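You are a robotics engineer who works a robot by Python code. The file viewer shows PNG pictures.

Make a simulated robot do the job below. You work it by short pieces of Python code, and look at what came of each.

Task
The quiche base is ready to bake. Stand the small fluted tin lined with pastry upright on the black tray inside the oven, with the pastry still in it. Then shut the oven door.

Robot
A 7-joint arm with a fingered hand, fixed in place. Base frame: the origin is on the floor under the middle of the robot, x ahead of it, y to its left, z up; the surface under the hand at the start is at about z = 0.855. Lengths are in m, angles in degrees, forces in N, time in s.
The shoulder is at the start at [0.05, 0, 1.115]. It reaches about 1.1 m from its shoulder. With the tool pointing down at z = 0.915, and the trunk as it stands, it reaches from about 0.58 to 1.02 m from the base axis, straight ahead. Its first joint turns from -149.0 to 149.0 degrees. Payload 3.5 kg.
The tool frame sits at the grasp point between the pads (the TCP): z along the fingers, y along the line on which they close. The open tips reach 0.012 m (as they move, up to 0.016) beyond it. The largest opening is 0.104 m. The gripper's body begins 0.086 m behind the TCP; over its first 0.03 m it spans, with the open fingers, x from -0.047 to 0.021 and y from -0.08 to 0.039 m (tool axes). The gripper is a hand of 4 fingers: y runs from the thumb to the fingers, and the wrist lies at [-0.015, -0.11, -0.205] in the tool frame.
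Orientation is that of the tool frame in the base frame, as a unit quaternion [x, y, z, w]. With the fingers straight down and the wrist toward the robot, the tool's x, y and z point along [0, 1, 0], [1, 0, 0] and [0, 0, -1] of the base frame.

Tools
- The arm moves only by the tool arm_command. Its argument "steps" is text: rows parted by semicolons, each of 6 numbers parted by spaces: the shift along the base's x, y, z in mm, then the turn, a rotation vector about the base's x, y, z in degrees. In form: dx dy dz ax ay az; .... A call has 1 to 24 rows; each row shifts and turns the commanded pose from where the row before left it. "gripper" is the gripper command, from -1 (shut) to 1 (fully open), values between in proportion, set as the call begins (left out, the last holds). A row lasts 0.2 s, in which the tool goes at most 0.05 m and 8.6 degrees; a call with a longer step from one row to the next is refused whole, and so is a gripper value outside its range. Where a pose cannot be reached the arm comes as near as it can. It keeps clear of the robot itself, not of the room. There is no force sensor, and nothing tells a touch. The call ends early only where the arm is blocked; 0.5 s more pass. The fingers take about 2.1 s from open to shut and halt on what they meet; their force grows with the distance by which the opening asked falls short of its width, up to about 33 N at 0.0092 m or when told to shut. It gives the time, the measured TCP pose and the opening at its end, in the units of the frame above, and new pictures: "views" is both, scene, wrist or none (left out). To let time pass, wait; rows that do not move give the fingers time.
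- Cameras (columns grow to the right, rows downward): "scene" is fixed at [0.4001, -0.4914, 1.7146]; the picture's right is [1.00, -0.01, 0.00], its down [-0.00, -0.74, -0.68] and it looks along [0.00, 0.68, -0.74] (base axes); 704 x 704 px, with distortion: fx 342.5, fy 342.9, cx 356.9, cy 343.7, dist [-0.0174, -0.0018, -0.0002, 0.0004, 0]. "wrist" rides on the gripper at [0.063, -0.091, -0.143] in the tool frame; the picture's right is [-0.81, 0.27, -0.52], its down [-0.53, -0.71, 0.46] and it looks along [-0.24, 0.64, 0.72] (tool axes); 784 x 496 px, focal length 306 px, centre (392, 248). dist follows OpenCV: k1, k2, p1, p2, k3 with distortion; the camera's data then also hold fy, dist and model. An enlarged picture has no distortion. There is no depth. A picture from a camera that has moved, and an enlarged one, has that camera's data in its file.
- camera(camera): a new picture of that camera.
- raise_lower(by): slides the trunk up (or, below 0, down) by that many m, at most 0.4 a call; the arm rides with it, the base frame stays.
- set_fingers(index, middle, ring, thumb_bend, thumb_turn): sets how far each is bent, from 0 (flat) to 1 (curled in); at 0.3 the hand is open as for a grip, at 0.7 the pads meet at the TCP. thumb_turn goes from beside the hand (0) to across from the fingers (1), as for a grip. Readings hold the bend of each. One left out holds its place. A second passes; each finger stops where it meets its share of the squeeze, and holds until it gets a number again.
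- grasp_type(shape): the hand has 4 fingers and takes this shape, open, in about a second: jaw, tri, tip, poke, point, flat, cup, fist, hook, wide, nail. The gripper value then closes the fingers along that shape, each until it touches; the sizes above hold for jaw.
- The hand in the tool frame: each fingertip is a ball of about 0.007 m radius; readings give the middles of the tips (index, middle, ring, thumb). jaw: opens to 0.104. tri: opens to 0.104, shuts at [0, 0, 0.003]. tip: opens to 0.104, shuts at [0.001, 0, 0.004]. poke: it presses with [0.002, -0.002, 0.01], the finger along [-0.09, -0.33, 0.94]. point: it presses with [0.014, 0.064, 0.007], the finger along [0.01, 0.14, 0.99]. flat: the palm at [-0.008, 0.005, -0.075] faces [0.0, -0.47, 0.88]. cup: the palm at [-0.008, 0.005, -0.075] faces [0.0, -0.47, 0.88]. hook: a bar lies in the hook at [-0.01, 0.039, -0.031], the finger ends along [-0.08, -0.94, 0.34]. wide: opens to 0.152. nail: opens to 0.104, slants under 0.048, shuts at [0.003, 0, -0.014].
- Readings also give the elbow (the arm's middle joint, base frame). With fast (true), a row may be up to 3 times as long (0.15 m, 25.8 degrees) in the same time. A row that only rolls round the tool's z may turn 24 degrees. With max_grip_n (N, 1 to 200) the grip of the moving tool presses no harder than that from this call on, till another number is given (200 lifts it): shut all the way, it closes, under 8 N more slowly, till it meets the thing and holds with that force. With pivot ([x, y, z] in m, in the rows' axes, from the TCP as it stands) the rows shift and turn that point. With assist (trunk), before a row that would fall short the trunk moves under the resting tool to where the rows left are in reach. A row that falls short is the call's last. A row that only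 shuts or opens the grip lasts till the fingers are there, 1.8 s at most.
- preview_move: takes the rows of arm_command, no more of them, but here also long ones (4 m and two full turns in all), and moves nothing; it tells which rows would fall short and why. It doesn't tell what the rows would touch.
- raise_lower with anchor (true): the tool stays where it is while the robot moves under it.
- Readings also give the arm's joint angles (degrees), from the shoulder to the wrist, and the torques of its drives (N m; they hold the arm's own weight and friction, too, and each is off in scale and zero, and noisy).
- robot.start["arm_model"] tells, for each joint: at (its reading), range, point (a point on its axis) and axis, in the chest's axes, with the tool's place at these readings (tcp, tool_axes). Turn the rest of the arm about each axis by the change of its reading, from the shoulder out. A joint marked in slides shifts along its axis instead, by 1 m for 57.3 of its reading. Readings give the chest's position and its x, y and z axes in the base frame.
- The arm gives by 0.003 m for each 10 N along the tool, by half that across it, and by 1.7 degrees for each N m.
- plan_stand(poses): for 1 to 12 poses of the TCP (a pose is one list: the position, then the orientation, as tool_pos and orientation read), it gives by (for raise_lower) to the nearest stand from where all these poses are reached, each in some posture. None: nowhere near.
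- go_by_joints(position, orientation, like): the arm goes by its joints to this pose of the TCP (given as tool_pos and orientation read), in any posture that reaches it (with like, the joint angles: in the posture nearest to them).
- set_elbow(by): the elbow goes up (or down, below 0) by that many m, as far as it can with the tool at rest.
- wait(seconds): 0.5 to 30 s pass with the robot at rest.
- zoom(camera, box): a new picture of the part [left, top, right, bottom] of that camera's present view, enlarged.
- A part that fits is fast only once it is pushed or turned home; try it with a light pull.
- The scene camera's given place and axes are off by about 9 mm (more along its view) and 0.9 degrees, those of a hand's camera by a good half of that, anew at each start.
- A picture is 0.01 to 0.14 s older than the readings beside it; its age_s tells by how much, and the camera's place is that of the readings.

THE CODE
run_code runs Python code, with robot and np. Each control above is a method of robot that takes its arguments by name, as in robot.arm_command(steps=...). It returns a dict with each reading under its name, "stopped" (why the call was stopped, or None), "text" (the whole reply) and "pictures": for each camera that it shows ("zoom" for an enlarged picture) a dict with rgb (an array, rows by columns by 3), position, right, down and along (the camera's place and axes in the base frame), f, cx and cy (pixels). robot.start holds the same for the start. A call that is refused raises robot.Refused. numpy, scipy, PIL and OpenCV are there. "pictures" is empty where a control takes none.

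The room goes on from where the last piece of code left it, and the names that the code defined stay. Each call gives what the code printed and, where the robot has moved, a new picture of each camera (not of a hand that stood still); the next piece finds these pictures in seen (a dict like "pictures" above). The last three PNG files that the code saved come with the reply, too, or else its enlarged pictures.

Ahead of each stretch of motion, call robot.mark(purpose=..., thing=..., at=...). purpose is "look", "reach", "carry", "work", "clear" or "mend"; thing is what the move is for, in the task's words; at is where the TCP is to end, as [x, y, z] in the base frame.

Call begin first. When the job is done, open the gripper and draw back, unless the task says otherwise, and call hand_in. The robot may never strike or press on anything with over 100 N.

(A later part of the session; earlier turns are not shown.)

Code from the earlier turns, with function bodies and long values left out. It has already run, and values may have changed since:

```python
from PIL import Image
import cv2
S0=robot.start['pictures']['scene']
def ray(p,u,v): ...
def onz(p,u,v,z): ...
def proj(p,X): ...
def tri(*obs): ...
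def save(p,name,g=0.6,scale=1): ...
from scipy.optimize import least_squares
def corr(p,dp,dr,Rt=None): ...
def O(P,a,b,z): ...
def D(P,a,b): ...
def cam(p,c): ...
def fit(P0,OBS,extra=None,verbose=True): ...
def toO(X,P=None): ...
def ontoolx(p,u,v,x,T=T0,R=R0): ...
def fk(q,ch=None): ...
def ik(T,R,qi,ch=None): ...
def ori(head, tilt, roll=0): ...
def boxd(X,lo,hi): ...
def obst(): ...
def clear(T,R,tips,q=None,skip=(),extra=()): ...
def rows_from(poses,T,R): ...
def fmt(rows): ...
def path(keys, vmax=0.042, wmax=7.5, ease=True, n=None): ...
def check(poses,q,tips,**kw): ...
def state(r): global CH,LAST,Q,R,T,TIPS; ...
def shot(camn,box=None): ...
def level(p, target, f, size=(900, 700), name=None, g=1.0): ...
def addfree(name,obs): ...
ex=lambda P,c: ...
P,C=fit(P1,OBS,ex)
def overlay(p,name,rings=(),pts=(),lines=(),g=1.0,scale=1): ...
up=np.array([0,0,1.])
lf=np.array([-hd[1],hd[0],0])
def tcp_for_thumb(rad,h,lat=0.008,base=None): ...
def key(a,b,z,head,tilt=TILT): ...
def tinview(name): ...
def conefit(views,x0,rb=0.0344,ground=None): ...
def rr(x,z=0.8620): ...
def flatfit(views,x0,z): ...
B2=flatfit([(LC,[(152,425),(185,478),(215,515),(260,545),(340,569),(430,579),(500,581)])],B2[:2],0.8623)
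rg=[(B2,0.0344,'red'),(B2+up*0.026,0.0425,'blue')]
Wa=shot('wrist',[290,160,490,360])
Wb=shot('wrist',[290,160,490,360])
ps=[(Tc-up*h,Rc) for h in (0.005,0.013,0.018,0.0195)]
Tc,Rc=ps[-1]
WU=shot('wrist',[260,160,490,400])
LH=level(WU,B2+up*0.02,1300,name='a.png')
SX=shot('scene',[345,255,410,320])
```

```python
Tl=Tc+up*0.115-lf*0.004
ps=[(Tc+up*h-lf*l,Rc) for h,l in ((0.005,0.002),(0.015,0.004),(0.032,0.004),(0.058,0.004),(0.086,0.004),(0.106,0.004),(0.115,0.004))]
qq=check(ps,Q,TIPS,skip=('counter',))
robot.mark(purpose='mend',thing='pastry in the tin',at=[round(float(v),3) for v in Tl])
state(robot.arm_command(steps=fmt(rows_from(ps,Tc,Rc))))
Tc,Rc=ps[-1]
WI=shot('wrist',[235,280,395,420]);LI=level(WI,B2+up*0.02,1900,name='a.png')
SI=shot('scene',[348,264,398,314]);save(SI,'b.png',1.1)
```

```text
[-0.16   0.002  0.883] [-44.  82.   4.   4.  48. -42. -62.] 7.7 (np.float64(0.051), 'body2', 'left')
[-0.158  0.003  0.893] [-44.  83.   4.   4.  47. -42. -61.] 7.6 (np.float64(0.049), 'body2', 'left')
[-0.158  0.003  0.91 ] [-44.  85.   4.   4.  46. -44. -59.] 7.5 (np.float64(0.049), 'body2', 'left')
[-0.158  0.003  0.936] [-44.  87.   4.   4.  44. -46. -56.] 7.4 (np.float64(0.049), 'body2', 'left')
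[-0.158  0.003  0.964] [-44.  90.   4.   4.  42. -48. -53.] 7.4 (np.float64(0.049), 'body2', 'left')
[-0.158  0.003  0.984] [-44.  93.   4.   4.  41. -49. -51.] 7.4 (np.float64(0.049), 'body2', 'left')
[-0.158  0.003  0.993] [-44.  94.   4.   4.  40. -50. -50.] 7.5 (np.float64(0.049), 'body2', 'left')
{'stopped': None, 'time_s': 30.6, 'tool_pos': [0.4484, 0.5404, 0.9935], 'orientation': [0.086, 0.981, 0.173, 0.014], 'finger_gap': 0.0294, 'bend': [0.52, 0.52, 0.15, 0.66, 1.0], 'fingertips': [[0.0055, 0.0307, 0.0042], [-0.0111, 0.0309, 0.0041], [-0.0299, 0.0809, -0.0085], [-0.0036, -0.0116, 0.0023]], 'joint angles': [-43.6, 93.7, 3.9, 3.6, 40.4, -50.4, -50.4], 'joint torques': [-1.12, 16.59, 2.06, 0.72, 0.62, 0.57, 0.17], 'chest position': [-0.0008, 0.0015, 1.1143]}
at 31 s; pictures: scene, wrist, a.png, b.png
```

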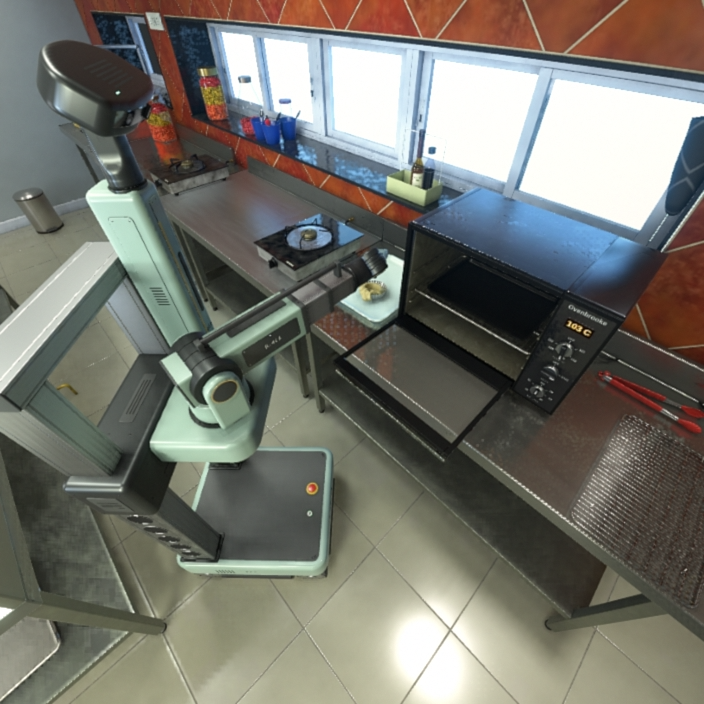

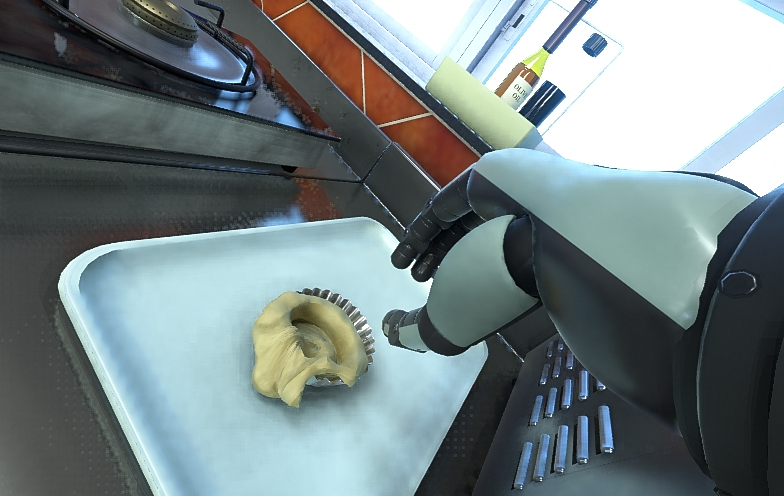

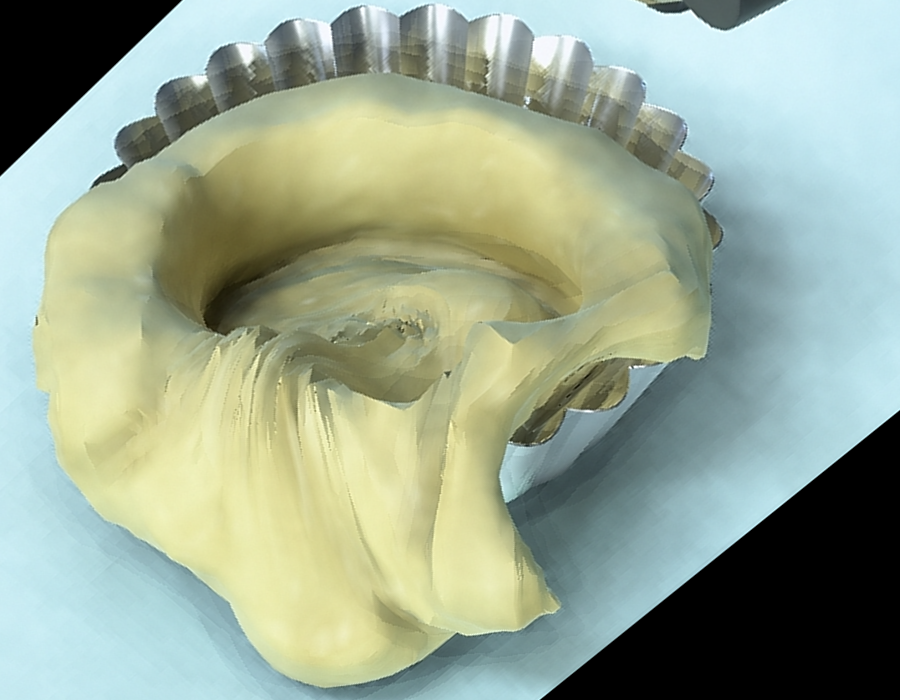

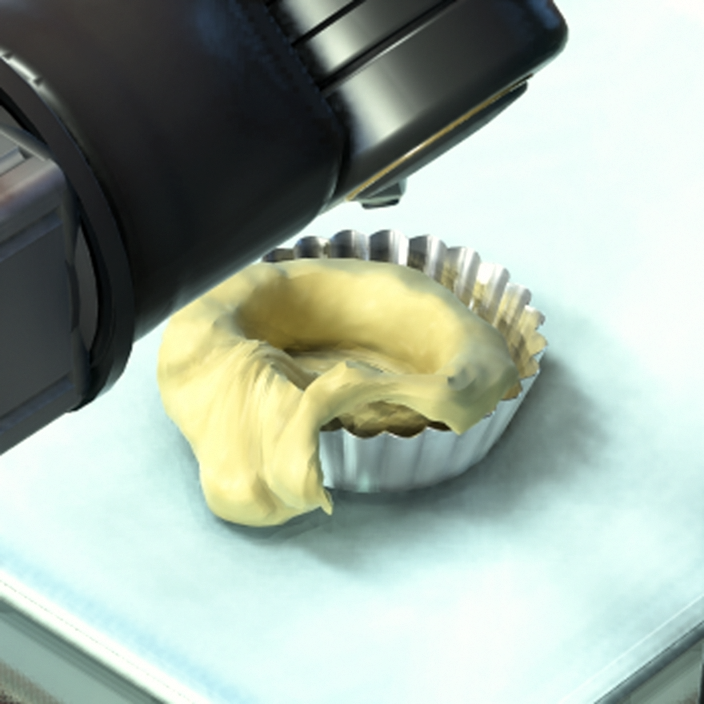

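```python
rimI=[(108,170),(135,121),(178,80),(233,44),(297,19),(365,6),(433,5),(500,15),(562,36),(618,68),(664,109),(700,160),(718,225),(598,408),(532,443)]
rimS=[(278,249),(312,237),(348,231),(387,231),(426,236),(462,247),(496,264),(522,286),(541,312),(547,343),(405,436),(366,436)]
def rr(x):
    return [np.linalg.norm(onz(cam(p,C),*uv,x[2])[:2]-x[:2])-x[3] for p,pts in((LI,rimI),(SI,rimS)) for uv in pts]
s=least_squares(rr,[0.45,0.58,0.888,0.047]);print(s.x.round(4),np.round(s.fun*1000,1))
B3=np.r_[s.x[:2],0.8623];RIMR=s.x[3];RIMZ=s.x[2]
def pol(X): d=X-B3;return 'r %.4f az %.0f h %.4f'%(np.hypot(*d[:2]),np.degrees(np.arctan2(d[1],d[0]))%360,d[2])
for n_,a,b in [('flap tip',(560,607),(331,513)),('lip peak',(485,323),(345,364)),('right lip',(702,357),(459,434)),('rimcusp',(565,408),(386,431)),('bulge',(668,272),(448,376))]:
    X,e=tri((cam(LI,C),*a),(cam(SI,C),*b));print(n_,X,e,pol(X))
# top-down views at two heights
def topdown(p,z,name=None,c=None,span=0.18,N=720,g=1.0):
    c=B3 if c is None else c
    xs=(np.arange(N)/N-0.5)*span;X,Y=np.meshgrid(c[0]+xs,c[1]-xs)
    m=proj(cam(p,C),np.c_[X.ravel(),Y.ravel(),np.full(N*N,z)]).reshape(N,N,2).astype(np.float32)
    im=cv2.remap(p['rgb'],m[...,0],m[...,1],cv2.INTER_CUBIC).copy()
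    for r_ in(0.0344,0.047,0.06,0.075): cv2.circle(im,(N//2,N//2),int(r_/span*N),(255,0,0),1)
    cv2.line(im,(N//2,0),(N//2,N),(0,0,255),1);cv2.line(im,(0,N//2),(N,N//2),(0,0,255),1)
    return im
WI2=shot('wrist',[220,260,420,440])
Image.fromarray(np.hstack([topdown(WI2,RIMZ),topdown(WI2,0.868)])).save('a.png')
Image.fromarray(np.hstack([topdown(SI,RIMZ),topdown(SI,0.868)])).save('b.png')
```

```text
[0.4537 0.5897 0.8906 0.0462] [-1.2 -0.4 -0.2  0.5  1.   1.3  1.2  1.1  0.7  0.2 -0.   0.2  0.3 -1.1
 -0.6  0.4  0.4  0.2 -0.4 -0.7 -1.1 -1.3 -1.4 -0.8 -0.2  0.9  1.1]
flap tip [0.4406 0.5251 0.8797] [0.0021, 0.0021] r 0.0659 az 259 h 0.0174
lip peak [0.4431 0.5481 0.9122] [0.0016, 0.0016] r 0.0429 az 256 h 0.0499
right lip [0.4743 0.5427 0.8928] [0.0013, 0.0013] r 0.0513 az 294 h 0.0305
rimcusp [0.4546 0.5461 0.8907] [0.0012, 0.0012] r 0.0436 az 271 h 0.0284
bulge [0.4703 0.547  0.9087] [0.0009, 0.0009] r 0.0458 az 291 h 0.0464
at 31 s; pictures: a.png, b.png
```

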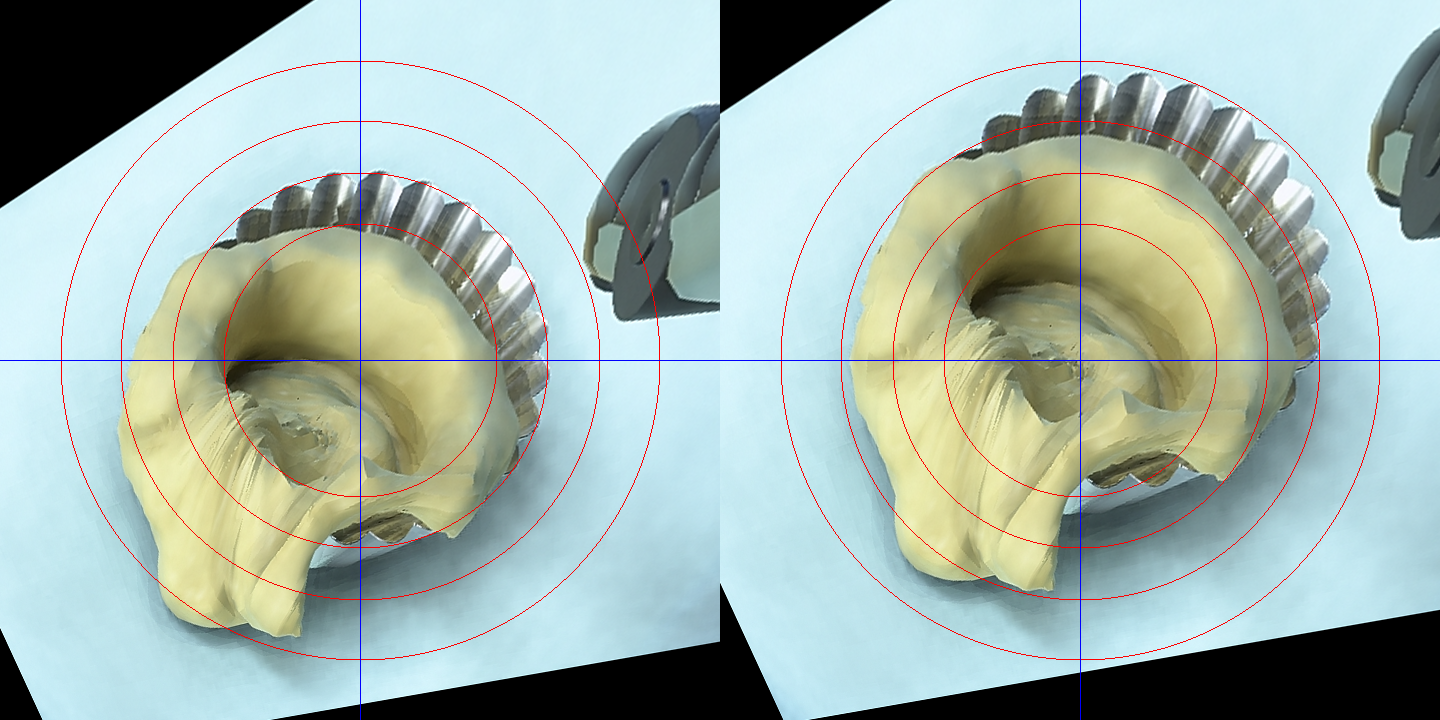

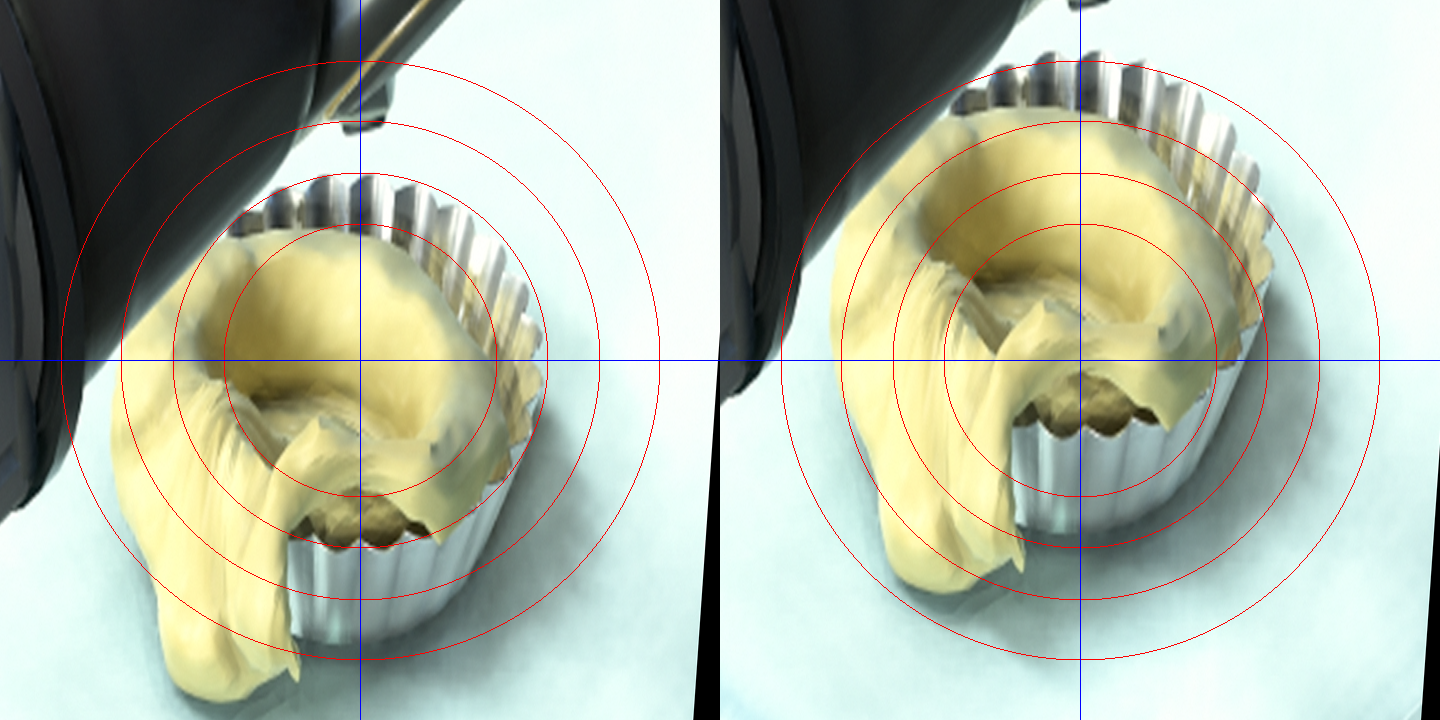

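```python
def dirv(az): return np.array([np.cos(np.radians(az)),np.sin(np.radians(az)),0])
tipH=np.array([-0.011,0.020,0.004])
for H in (215,222,228,234):
  for tl in (-15,-22):
    Rr=ori(H,tl);Tt=B3+dirv(233)*0.085+up*0.009-Rr.apply(tipH)
    ps=path([[*Tc,80,20,0],[*(Tt+up*0.09),H,tl,0]])+[(Tt,Rr)]
    q=Q.copy()
    for a,b in ps: q=ik(a,b,q)
    print(H,tl,q.round(0),clear(Tt,Rr,[tipH],skip=('counter',)))
```

```text
215 -15 [ -54.   89.    9.    9.    7. -110. -160.] (np.float64(0.032), 'body5', 'left')
215 -22 [ -55.   90.    8.    8.    5. -104. -159.] (np.float64(0.036), 'body5', 'left')
222 -15 [ -55.   89.    9.    9.    5. -111. -166.] (np.float64(0.039), 'body5', 'left')
222 -22 [ -55.   90.    8.    8.    4. -105. -166.] (np.float64(0.04), 'body5', 'left')
228 -15 [ -55.   89.    9.    9.    3. -111. -172.] (np.float64(0.046), 'body5', 'left')
228 -22 [ -56.   90.    8.    8.    2. -105. -172.] (np.float64(0.045), 'body5', 'left')
234 -15 [ -56.   89.    9.    9.    1. -111. -178.] (np.float64(0.054), 'body5', 'left')
234 -22 [ -56.   90.    8.    8.    1. -105. -178.] (np.float64(0.051), 'body5', 'left')
at 31 s; pictures: none, as the robot has not moved
```

```python
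def thumbkey(X,head,tilt,tip=None):
    tip=TIPS[3] if tip is None else tip
    return [*(np.array(X)-ori(head,tilt).apply(tip)),head,tilt,0]
def go(keys,vmax=0.02,wmax=5,n=None,skip=('counter',),show=True,extra=(),dry=False,**kw):
    global Tc,Rc,KC
    ps=path([KC]+keys,vmax=vmax,wmax=wmax,n=n)
    q=Q.copy();cl=[]
    for a,b in ps:
        q=ik(a,b,q);cl.append(clear(a,b,TIPS,skip=skip,extra=extra))
    print('rows',len(ps),'min clearance',min(cl),'q',q.round(0))
    if dry: return ps
    pv=robot.preview_move(steps=fmt(rows_from(ps,Tc,Rc)))['text']
    assert 'every row is in reach' in pv,pv
    r=robot.arm_command(steps=fmt(rows_from(ps,Tc,Rc)),**kw);state(r)
    Tc,Rc=ps[-1];KC=list(keys[-1]);print('err',(T-Tc).round(4),np.degrees((R*Rc.inv()).as_rotvec()).round(2))
KC=[*Tc,80,20,0]
for n_,a,b in [('rlobe low',(480,633),(298,510)),('big lobe low',(330,686),(245,525))]:
    X,e=tri((cam(LI,C),*a),(cam(SI,C),*b));print(n_,X,e,pol(X))
k=thumbkey(B3+[-0.020,-0.088,0.013],88,33)
ps=go([k],dry=True)
assert min(clear(a,b,TIPS,skip=('counter',))[0] for a,b in ps)>0.008
robot.mark(purpose='mend',thing='pastry hanging out of the tin',at=[round(float(v),3) for v in k[:3]])
state(robot.set_fingers(index=0.17,middle=0.17))
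go([k],vmax=0.028)
WJ=shot('wrist',[270,200,470,370]);LJ=level(WJ,B3+[-0.02,-0.04,0.02],1500,name='a.png')
overlay(LJ,'b.png',[(B3,0.0344,'red'),(B3+up*0.028,0.046,'blue'),(B3,0.06,'green'),(B3,0.07,'black')],pts=[(T+R.apply(TIPS[3]),0.007,'red')])
```

```text
rlobe low [0.4312 0.5289 0.8768] [0.0013, 0.0013] r 0.0648 az 250 h 0.0145
big lobe low [0.4157 0.5417 0.8597] [0.0003, 0.0003] r 0.0612 az 232 h -0.0026
rows 8 min clearance (np.float64(0.008), 'body1', 'door') q [-38.  76.   3.   3.  75. -48. -91.]
Traceback (most recent call last):
  File "code33", line 22, in <module>
    assert min(clear(a,b,TIPS,skip=('counter',))[0] for a,b in ps)>0.008
           ^^^^^^^^^^^^^^^^^^^^^^^^^^^^^^^^^^^^^^^^^^^^^^^^^^^^^^^^^^^^^
AssertionError
at 31 s; pictures: none, as the robot has not moved
```

```python
k=thumbkey(B3+[-0.024,-0.086,0.013],85,30)
ps=go([k],dry=True)
assert min(clear(a,b,TIPS,skip=('counter',))[0] for a,b in ps)>0.015
robot.mark(purpose='mend',thing='pastry hanging out of the tin',at=[round(float(v),3) for v in k[:3]])
state(robot.set_fingers(index=0.17,middle=0.17))
go([k],vmax=0.028)
WJ=shot('wrist',[270,200,470,370]);LJ=level(WJ,B3+[-0.02,-0.04,0.02],1500,name='a.png')
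overlay(LJ,'b.png',[(B3,0.0344,'red'),(B3+up*0.028,0.046,'blue'),(B3,0.06,'green'),(B3,0.07,'black')],pts=[(T+R.apply(TIPS[3]),0.007,'red')])
```

```text
rows 8 min clearance (np.float64(0.019), 'body0', 'door') q [-40.  77.   3.   3.  70. -44. -84.]
{'stopped': None, 'time_s': 31.9, 'tool_pos': [0.4485, 0.5404, 0.9934], 'orientation': [0.086, 0.981, 0.173, 0.015], 'finger_gap': 0.0677, 'bend': [0.24, 0.22, 0.15, 0.66, 1.0], 'fingertips': [[0.0076, 0.0697, -0.0036], [-0.011, 0.074, -0.0007], [-0.0299, 0.0809, -0.0085], [-0.0039, -0.0128, 0.0021]], 'joint angles': [-43.5, 93.7, 3.9, 3.6, 40.5, -50.4, -50.4], 'joint torques': [-1.14, 16.21, 2.51, 0.14, 0.56, 0.55, 0.27], 'chest position': [-0.0008, 0.0015, 1.1143]}
rows 7 min clearance (np.float64(0.019), 'body0', 'door') q [-40.  77.   3.   3.  70. -44. -84.]
{'stopped': None, 'time_s': 34.0, 'tool_pos': [0.4273, 0.511, 0.8832], 'orientation': [0.044, 0.965, 0.259, 0.012], 'finger_gap': 0.0723, 'bend': [0.18, 0.17, 0.15, 0.67, 1.0], 'fingertips': [[0.0083, 0.0774, -0.0064], [-0.0117, 0.0818, -0.0015], [-0.0299, 0.0809, -0.0085], [-0.0026, -0.0099, 0.0011]], 'joint angles': [-39.8, 77.4, 3.0, 2.7, 70.1, -43.9, -84.6], 'joint torques': [-0.55, 15.58, -6.96, -5.18, 0.64, -0.04, 0.21], 'chest position': [-0.0009, 0.0014, 1.1143]}
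err [ 0.0004 -0.0018  0.0001] [ 0.05 -0.03 -0.23]
at 34 s; pictures: scene, wrist, a.png, b.png
```

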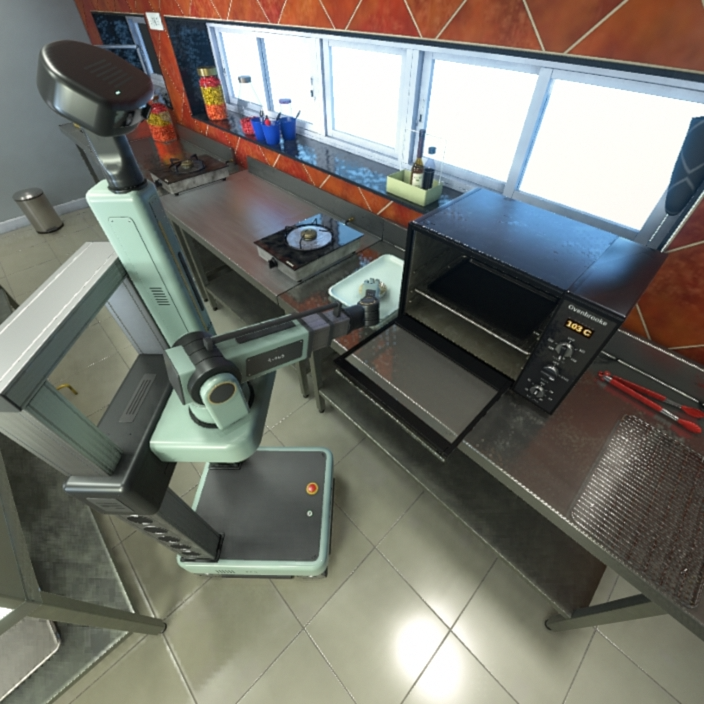

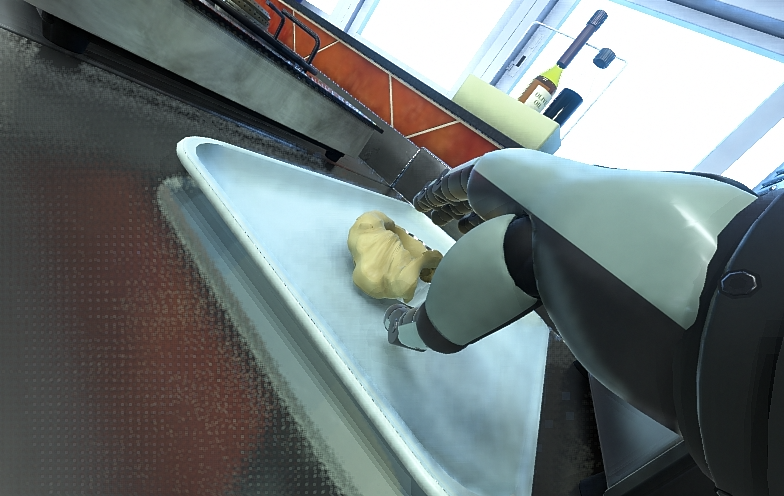

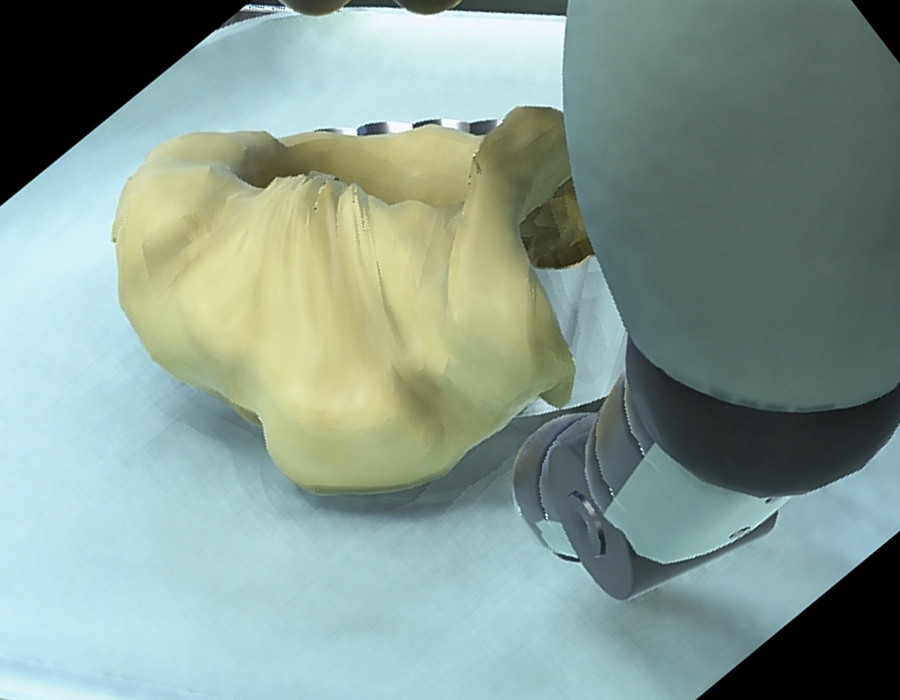

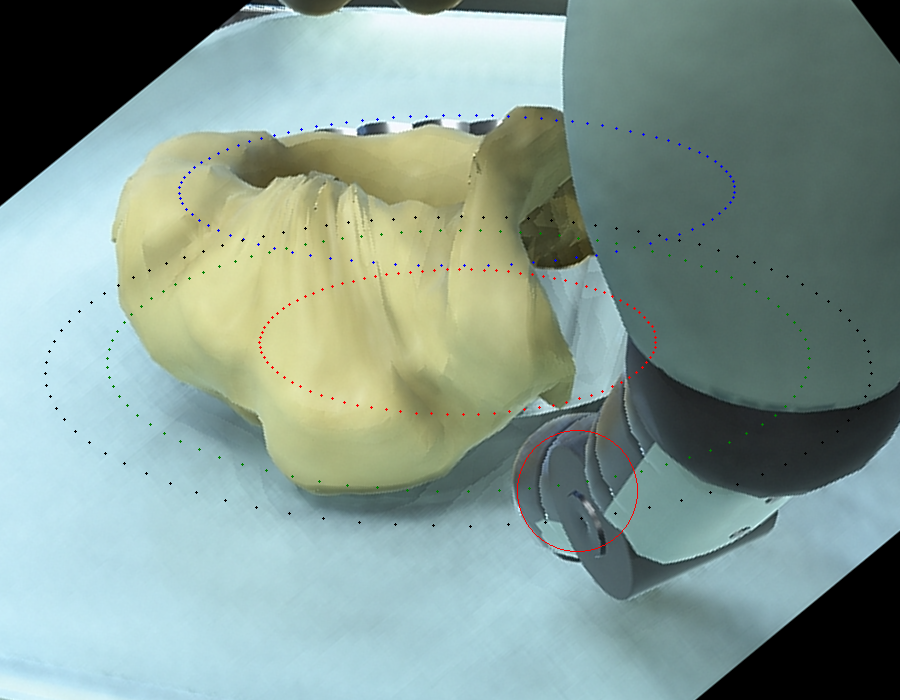

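```python
ks=[thumbkey(B3+p,h,t) for p,h,t in [([-0.020,-0.068,0.0085],85,31),([-0.021,-0.050,0.0082],84,32),([-0.027,-0.040,0.009],81,33),([-0.032,-0.041,0.019],75,35),([-0.035,-0.043,0.033],68,36)]]
go(ks,vmax=0.008,wmax=3)
def look(name,tg,f=1400,box=[260,190,480,400],g=1.0):
    W=shot('wrist',box);L=level(W,tg,f,name=name,g=g);return L
LK=look('a.png',B3+[-0.015,-0.03,0.025])
overlay(LK,'b.png',[(B3,0.0344,'red'),(B3+up*0.028,0.046,'blue')],pts=[(T+R.apply(TIPS[3]),0.007,'red')])
SK=shot('scene',[345,262,400,317]);save(SK,'c.png',1.1)
```

```text
rows 13 min clearance (np.float64(0.011), 'body0', 'door') q [-49.  77.   2.   2.  77. -18. -82.]
{'stopped': None, 'time_s': 37.0, 'tool_pos': [0.4185, 0.5524, 0.9028], 'orientation': [0.18, 0.934, 0.302, 0.058], 'finger_gap': 0.0729, 'bend': [0.18, 0.17, 0.15, 0.67, 1.0], 'fingertips': [[0.0083, 0.0774, -0.0064], [-0.0117, 0.0818, -0.0015], [-0.0299, 0.0809, -0.0085], [-0.0026, -0.0099, 0.0011]], 'joint angles': [-49.1, 76.8, 2.4, 2.1, 75.4, -18.7, -80.4], 'joint torques': [-0.81, 14.5, -6.99, -6.69, 0.44, 0.21, 0.27], 'chest position': [-0.001, 0.0015, 1.1143]}
err [-0.0005 -0.0021  0.0008] [-0.15  0.08  0.19]
at 37 s; pictures: scene, wrist, a.png, b.png, c.png
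```

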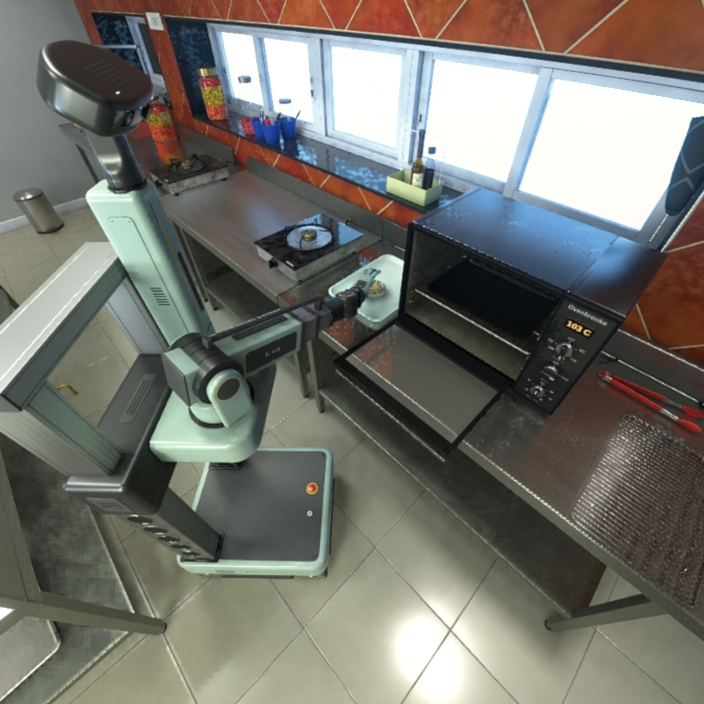

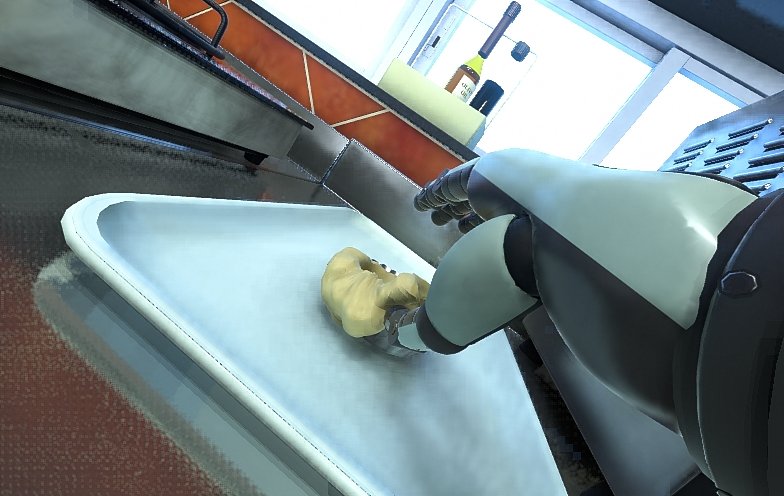

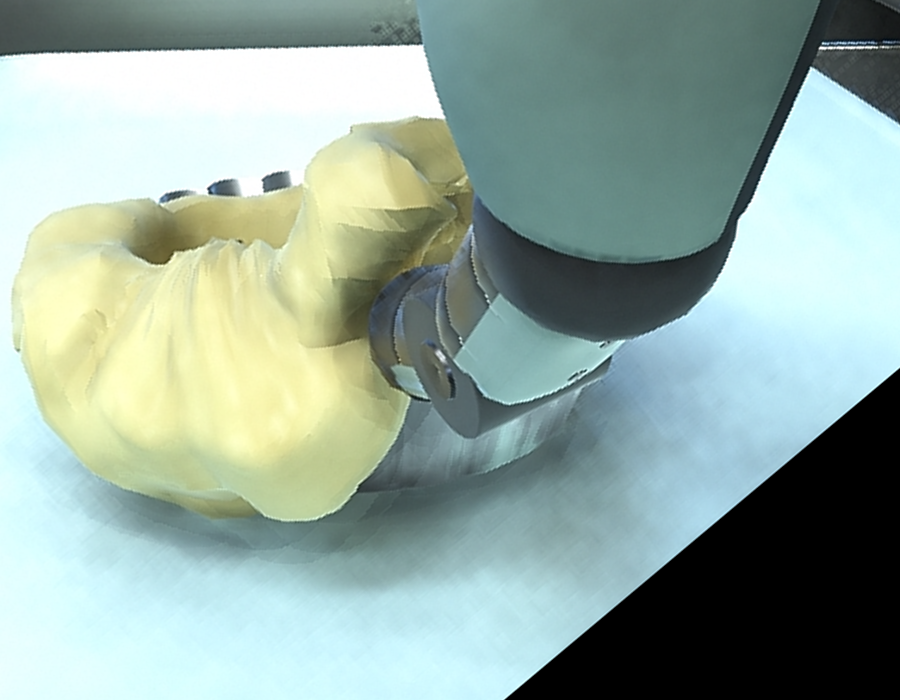

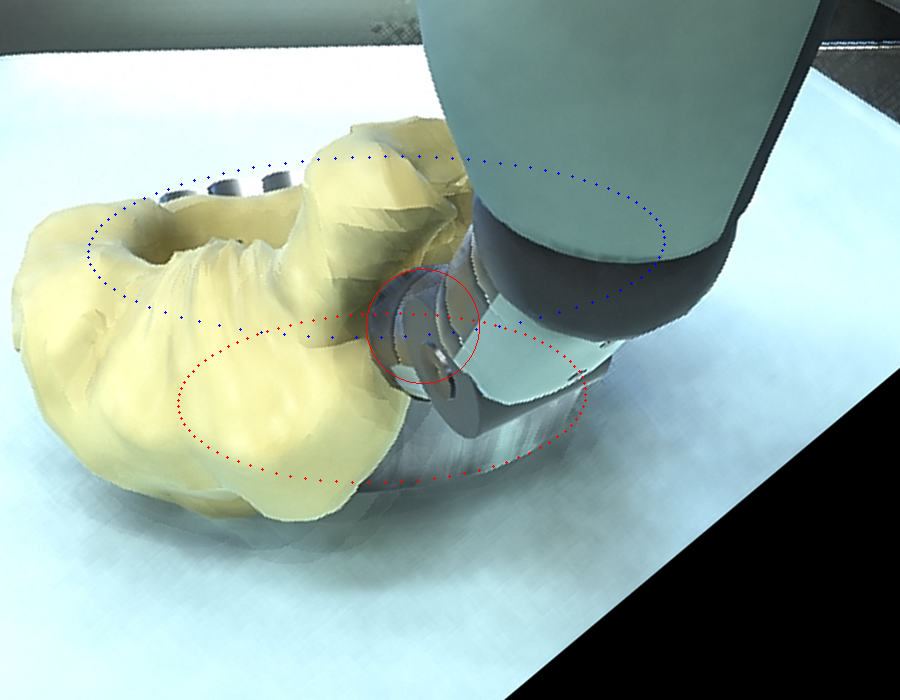

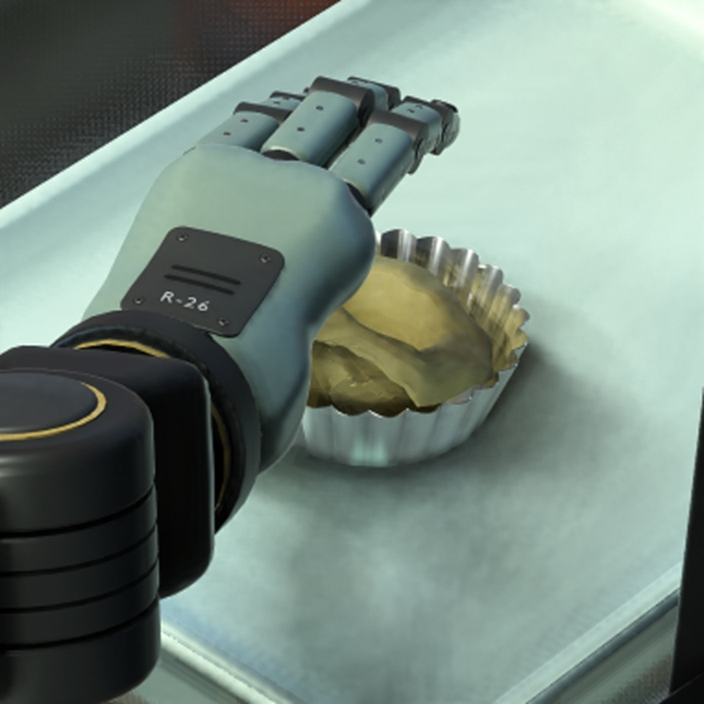

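```python
ks=[thumbkey(B3+p,h,t) for p,h,t in [([-0.033,-0.040,0.039],68,34),([-0.020,-0.025,0.040],68,28)]]
go(ks,vmax=0.007,wmax=3)
LK=look('a.png',B3+[-0.015,-0.02,0.025])
overlay(LK,'b.png',[(B3,0.0344,'red'),(B3+up*0.028,0.046,'blue')],pts=[(T+R.apply(TIPS[3]),0.007,'red')])
SK=shot('scene',[345,262,400,317]);overlay(SK,'c.png',[(B3,0.0344,'red'),(B3+up*0.028,0.046,'blue')])
```

```text
rows 6 min clearance (np.float64(0.057), 'boom', 'door') q [-50.  81.   3.   3.  44. -24. -50.]
{'stopped': None, 'time_s': 38.6, 'tool_pos': [0.4345, 0.5709, 0.9076], 'orientation': [0.185, 0.953, 0.237, 0.047], 'finger_gap': 0.0729, 'bend': [0.18, 0.17, 0.15, 0.67, 1.0], 'fingertips': [[0.0083, 0.0774, -0.0064], [-0.0117, 0.0818, -0.0015], [-0.0299, 0.0809, -0.0085], [-0.0026, -0.0099, 0.0011]], 'joint angles': [-49.7, 81.4, 3.3, 3.0, 44.8, -23.9, -50.2], 'joint torques': [-1.53, 16.41, -4.62, -4.39, 0.37, 0.57, 0.2], 'chest position': [-0.0009, 0.0015, 1.1143]}
err [ 0.0002 -0.0024 -0.0003] [-0.09 -0.08  0.  ]
at 39 s; pictures: scene, wrist, a.png, b.png, c.png
```

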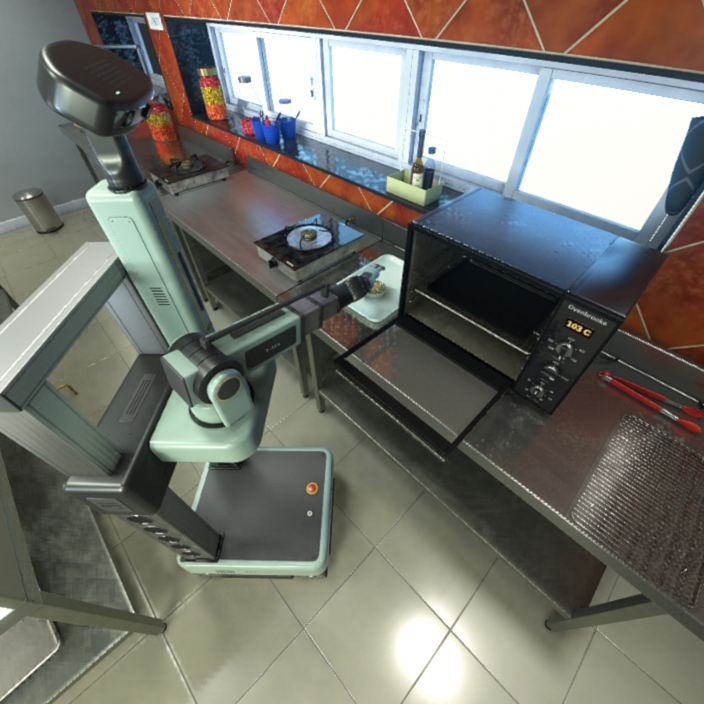

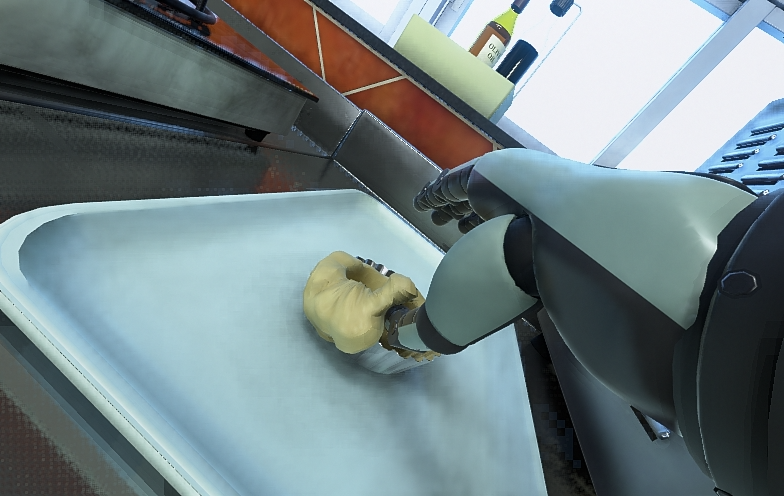

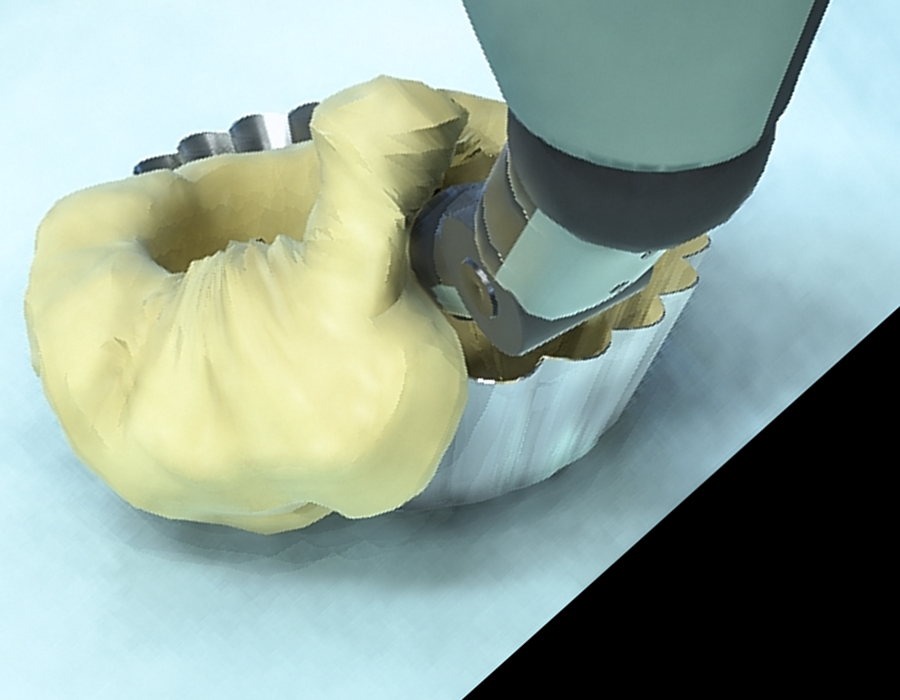

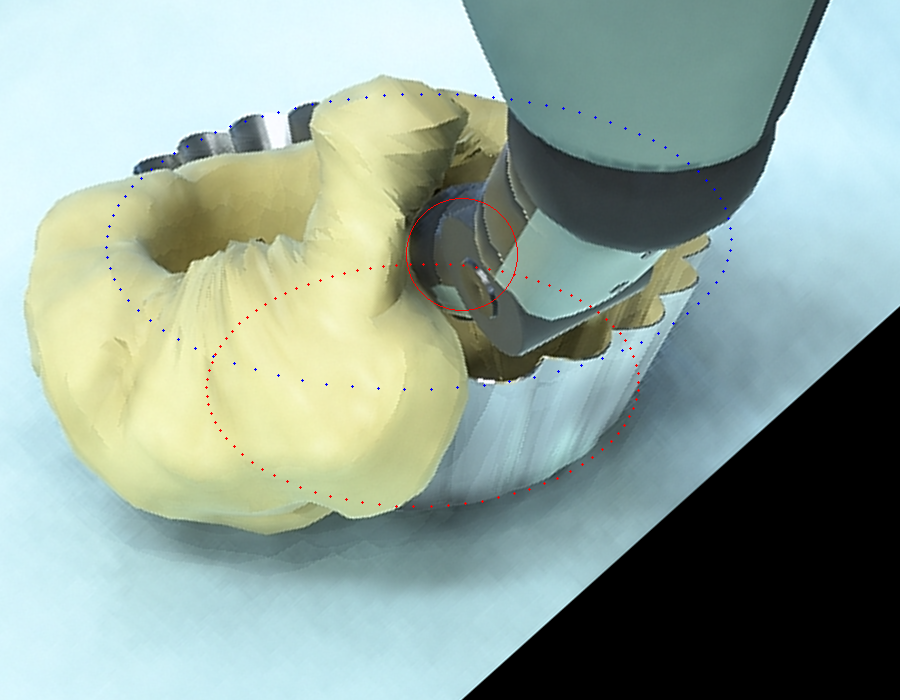

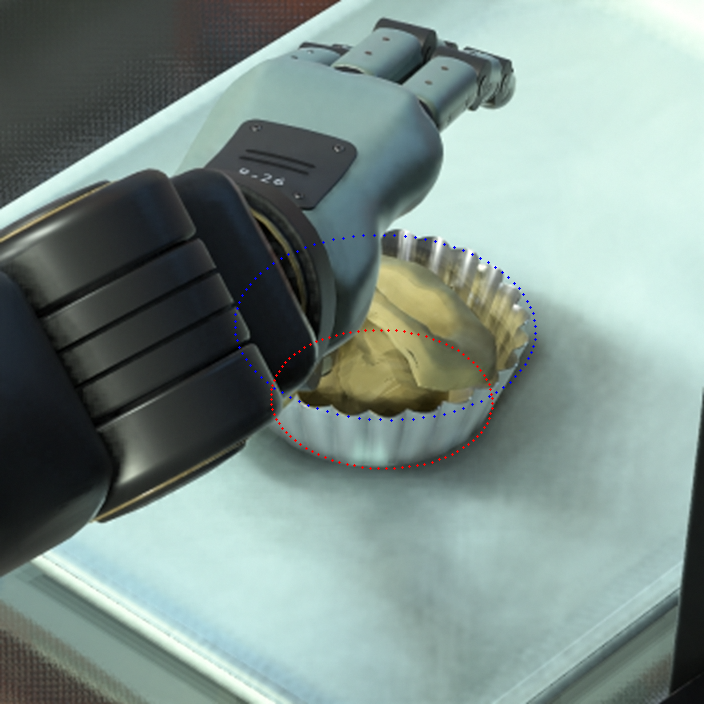

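```python
AZ=190
tipH=np.array([-0.011,0.022,0.004])
k1=thumbkey(B3+[-0.028,-0.040,0.055],68,26)
k2=[*(B3+[-0.05,-0.025,0.115]),110,0,0]
k3=thumbkey(B3+dirv(AZ)*0.088+up*0.10,AZ,-25,tipH)
ps=go([k1,k2,k3],vmax=0.03,wmax=7.5,dry=True)
print([min(round(float((a+b.apply(t))[2]-B3[2]),3) for t in TIPS) for a,b in ps])
cS=cam(S0,C)
print([toO(onz(cS,*uv,0.943)).round(3) for uv in[(254,242),(320,213),(364,235),(297,268)]])
go([k1,k2,k3],vmax=0.03,wmax=7.5)
state(robot.set_fingers(index=0.60,middle=0.58,ring=0.60,thumb_bend=0.05))
SK=shot('scene',[340,255,405,320]);save(SK,'c.png',1.1)
```

```text
rows 21 min clearance (np.float64(0.023), 'body0', 'left') q [ -59.   98.    8.    8.    9. -106. -129.]
[0.046, 0.063, 0.079, 0.09, 0.098, 0.105, 0.11, 0.113, 0.114, 0.111, 0.107, 0.103, 0.099, 0.096, 0.093, 0.09, 0.087, 0.084, 0.082, 0.08, 0.08]
[array([-0.728, -0.153,  0.943]), array([-0.735,  0.224,  0.943]), array([-0.437,  0.228,  0.943]), array([-0.442, -0.139,  0.943])]
rows 21 min clearance (np.float64(0.023), 'body0', 'left') q [ -59.   98.    8.    8.    9. -106. -129.]
Traceback (most recent call last):
  File "code37", line 11, in <module>
    go([k1,k2,k3],vmax=0.03,wmax=7.5)
    ~~^^^^^^^^^^^^^^^^^^^^^^^^^^^^^^^
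  File "code33", line 14, in go
    assert 'every row is in reach' in pv,pv
           ^^^^^^^^^^^^^^^^^^^^^^^^^^^^^
AssertionError: would fall short: row 13, 14, 15, 16, 17 (row 13: the arm would meet the robot's body; short by 0.001 m and 4.0 degrees; another posture of the arm reaches the last pose; with assist the robot looks for a place from which the rows are in reach)
fingertips at the last pose, as now bent (base frame): [[0.317, 0.545, 0.95], [0.312, 0.563, 0.943], [0.306, 0.582, 0.95], [0.396, 0.57, 0.98]]
at 39 s; pictures: scene, wrist
```

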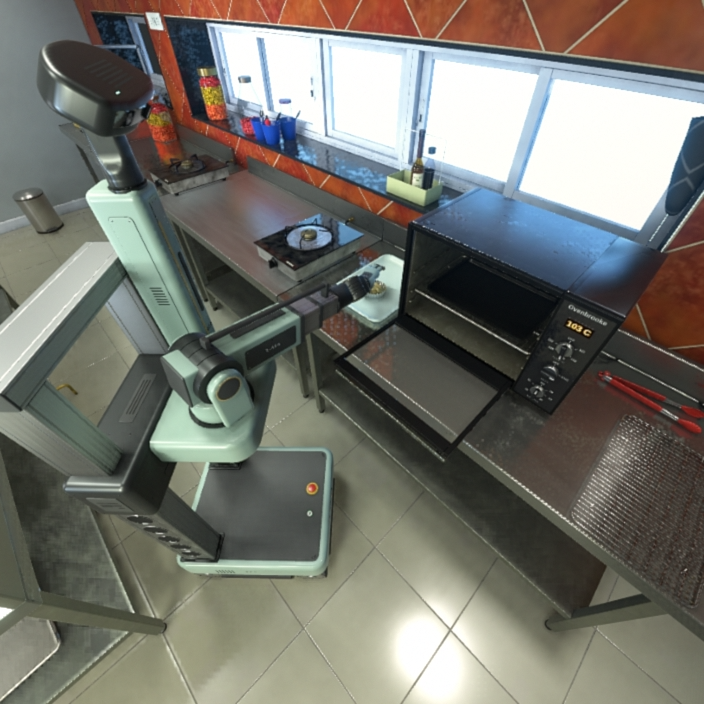

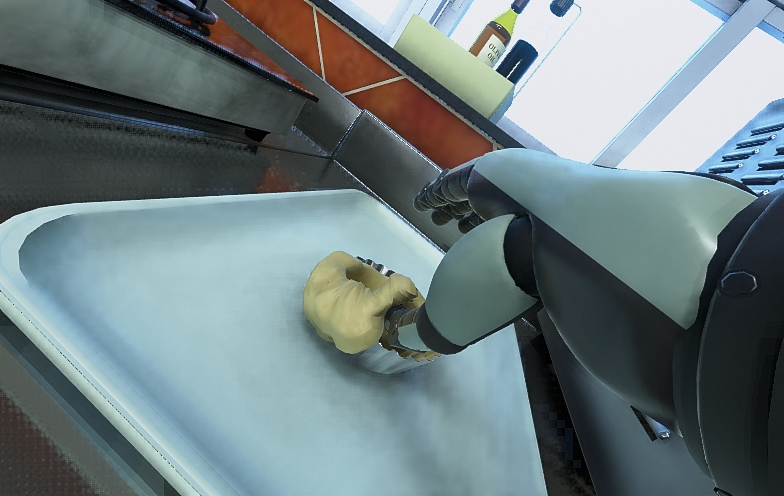

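```python
def trial(keys,vmax=0.03,wmax=7.5,verbose=False):
    ps=path([KC]+keys,vmax=vmax,wmax=wmax)
    q=Q.copy();qs=[];cl=[]
    for a,b in ps: q=ik(a,b,q);qs.append(q);cl.append(clear(a,b,TIPS,skip=('counter',)))
    if verbose:
        for q in qs: print(q.round(0))
    rows=rows_from(ps,Tc,Rc)
    if len(rows)>24:
        idx=np.unique(np.linspace(0,len(ps)-1,24).round().astype(int));rows=rows_from([ps[i] for i in idx],Tc,Rc)
    print(len(ps),min(cl),min(min(round(float((a+b.apply(t))[2]-B3[2]),3) for t in TIPS) for a,b in ps[3:]),robot.preview_move(steps=fmt(rows))['text'].split('\n')[0])
    return ps,qs
_=trial([k1,k2,k3],verbose=True)
for tm in(-30,-38,-45):
    k2=[*(B3+[-0.05,-0.025,0.12]),95,-15,0];k2b=[*(B3+[-0.06,-0.02,0.125]),145,tm,0]
    _=trial([k1,k2,k2b,k3])
```

```text
[-50.  82.   3.   3.  42. -25. -47.]
[-50.  85.   3.   3.  34. -30. -40.]
[-49.  89.   3.   3.  32. -40. -40.]
[-49.  91.   4.   4.  33. -49. -44.]
[-48.  93.   4.   4.  33. -56. -48.]
[-48.  94.   5.   5.  34. -63. -52.]
[-48.  95.   6.   6.  34. -70. -56.]
[-49.  96.   6.   6.  33. -75. -60.]
[-49.  96.   7.   7.  32. -80. -65.]
[-50.  97.   7.   7.  31. -85. -69.]
[-51.  97.   7.   7.  29. -89. -74.]
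[-52.  97.   8.   8.  27. -92. -79.]
[-53.  97.   8.   8.  25. -95. -84.]
[-54.  97.   8.   8.  23. -98. -90.]
[ -55.   98.    8.    8.   20. -100.  -96.]
[ -56.   98.    8.    8.   18. -102. -102.]
[ -57.   98.    8.    8.   16. -103. -108.]
[ -58.   98.    8.    8.   13. -104. -115.]
[ -59.   98.    8.    8.   11. -105. -122.]
[ -59.   98.    8.    8.   10. -105. -126.]
[ -59.   98.    8.    8.    9. -106. -129.]
21 (np.float64(0.023), 'body0', 'left') 0.08 would fall short: row 13, 14, 15, 16, 17 (row 13: the arm would meet the robot's body; short by 0.001 m and 4.0 degrees; another posture of the arm reaches the last pose; with assist the robot looks for a place from which the rows are in reach)
23 (np.float64(0.063), 'body0', 'left') 0.08 would fall short: row 14, 15, 16, 17, 18, 19, 20, 21, 22 (row 14: the arm would meet the robot's body; short by 0.001 m and 6.0 degrees; another posture of the arm reaches the last pose; with assist the robot looks for a place from which the rows are in reach)
24 (np.float64(0.063), 'body0', 'left') 0.076 would fall short: row 14, 15, 16, 17, 18, 19, 20, 21, 22, 23 (row 14: the arm would meet the robot's body; short by 0.001 m and 4.0 degrees; another posture of the arm reaches the last pose; with assist the robot looks for a place from which the rows are in reach)
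24 (np.float64(0.062), 'body0', 'left') 0.068 would fall short: row 14, 15, 16, 17, 18, 19, 20, 21, 22, 23 (row 14: the arm would meet the robot's body; short by 0.001 m and 7.0 degrees; another posture of the arm reaches the last pose; with assist the robot looks for a place from which the rows are in reach)
at 39 s; pictures: scene, wrist
```

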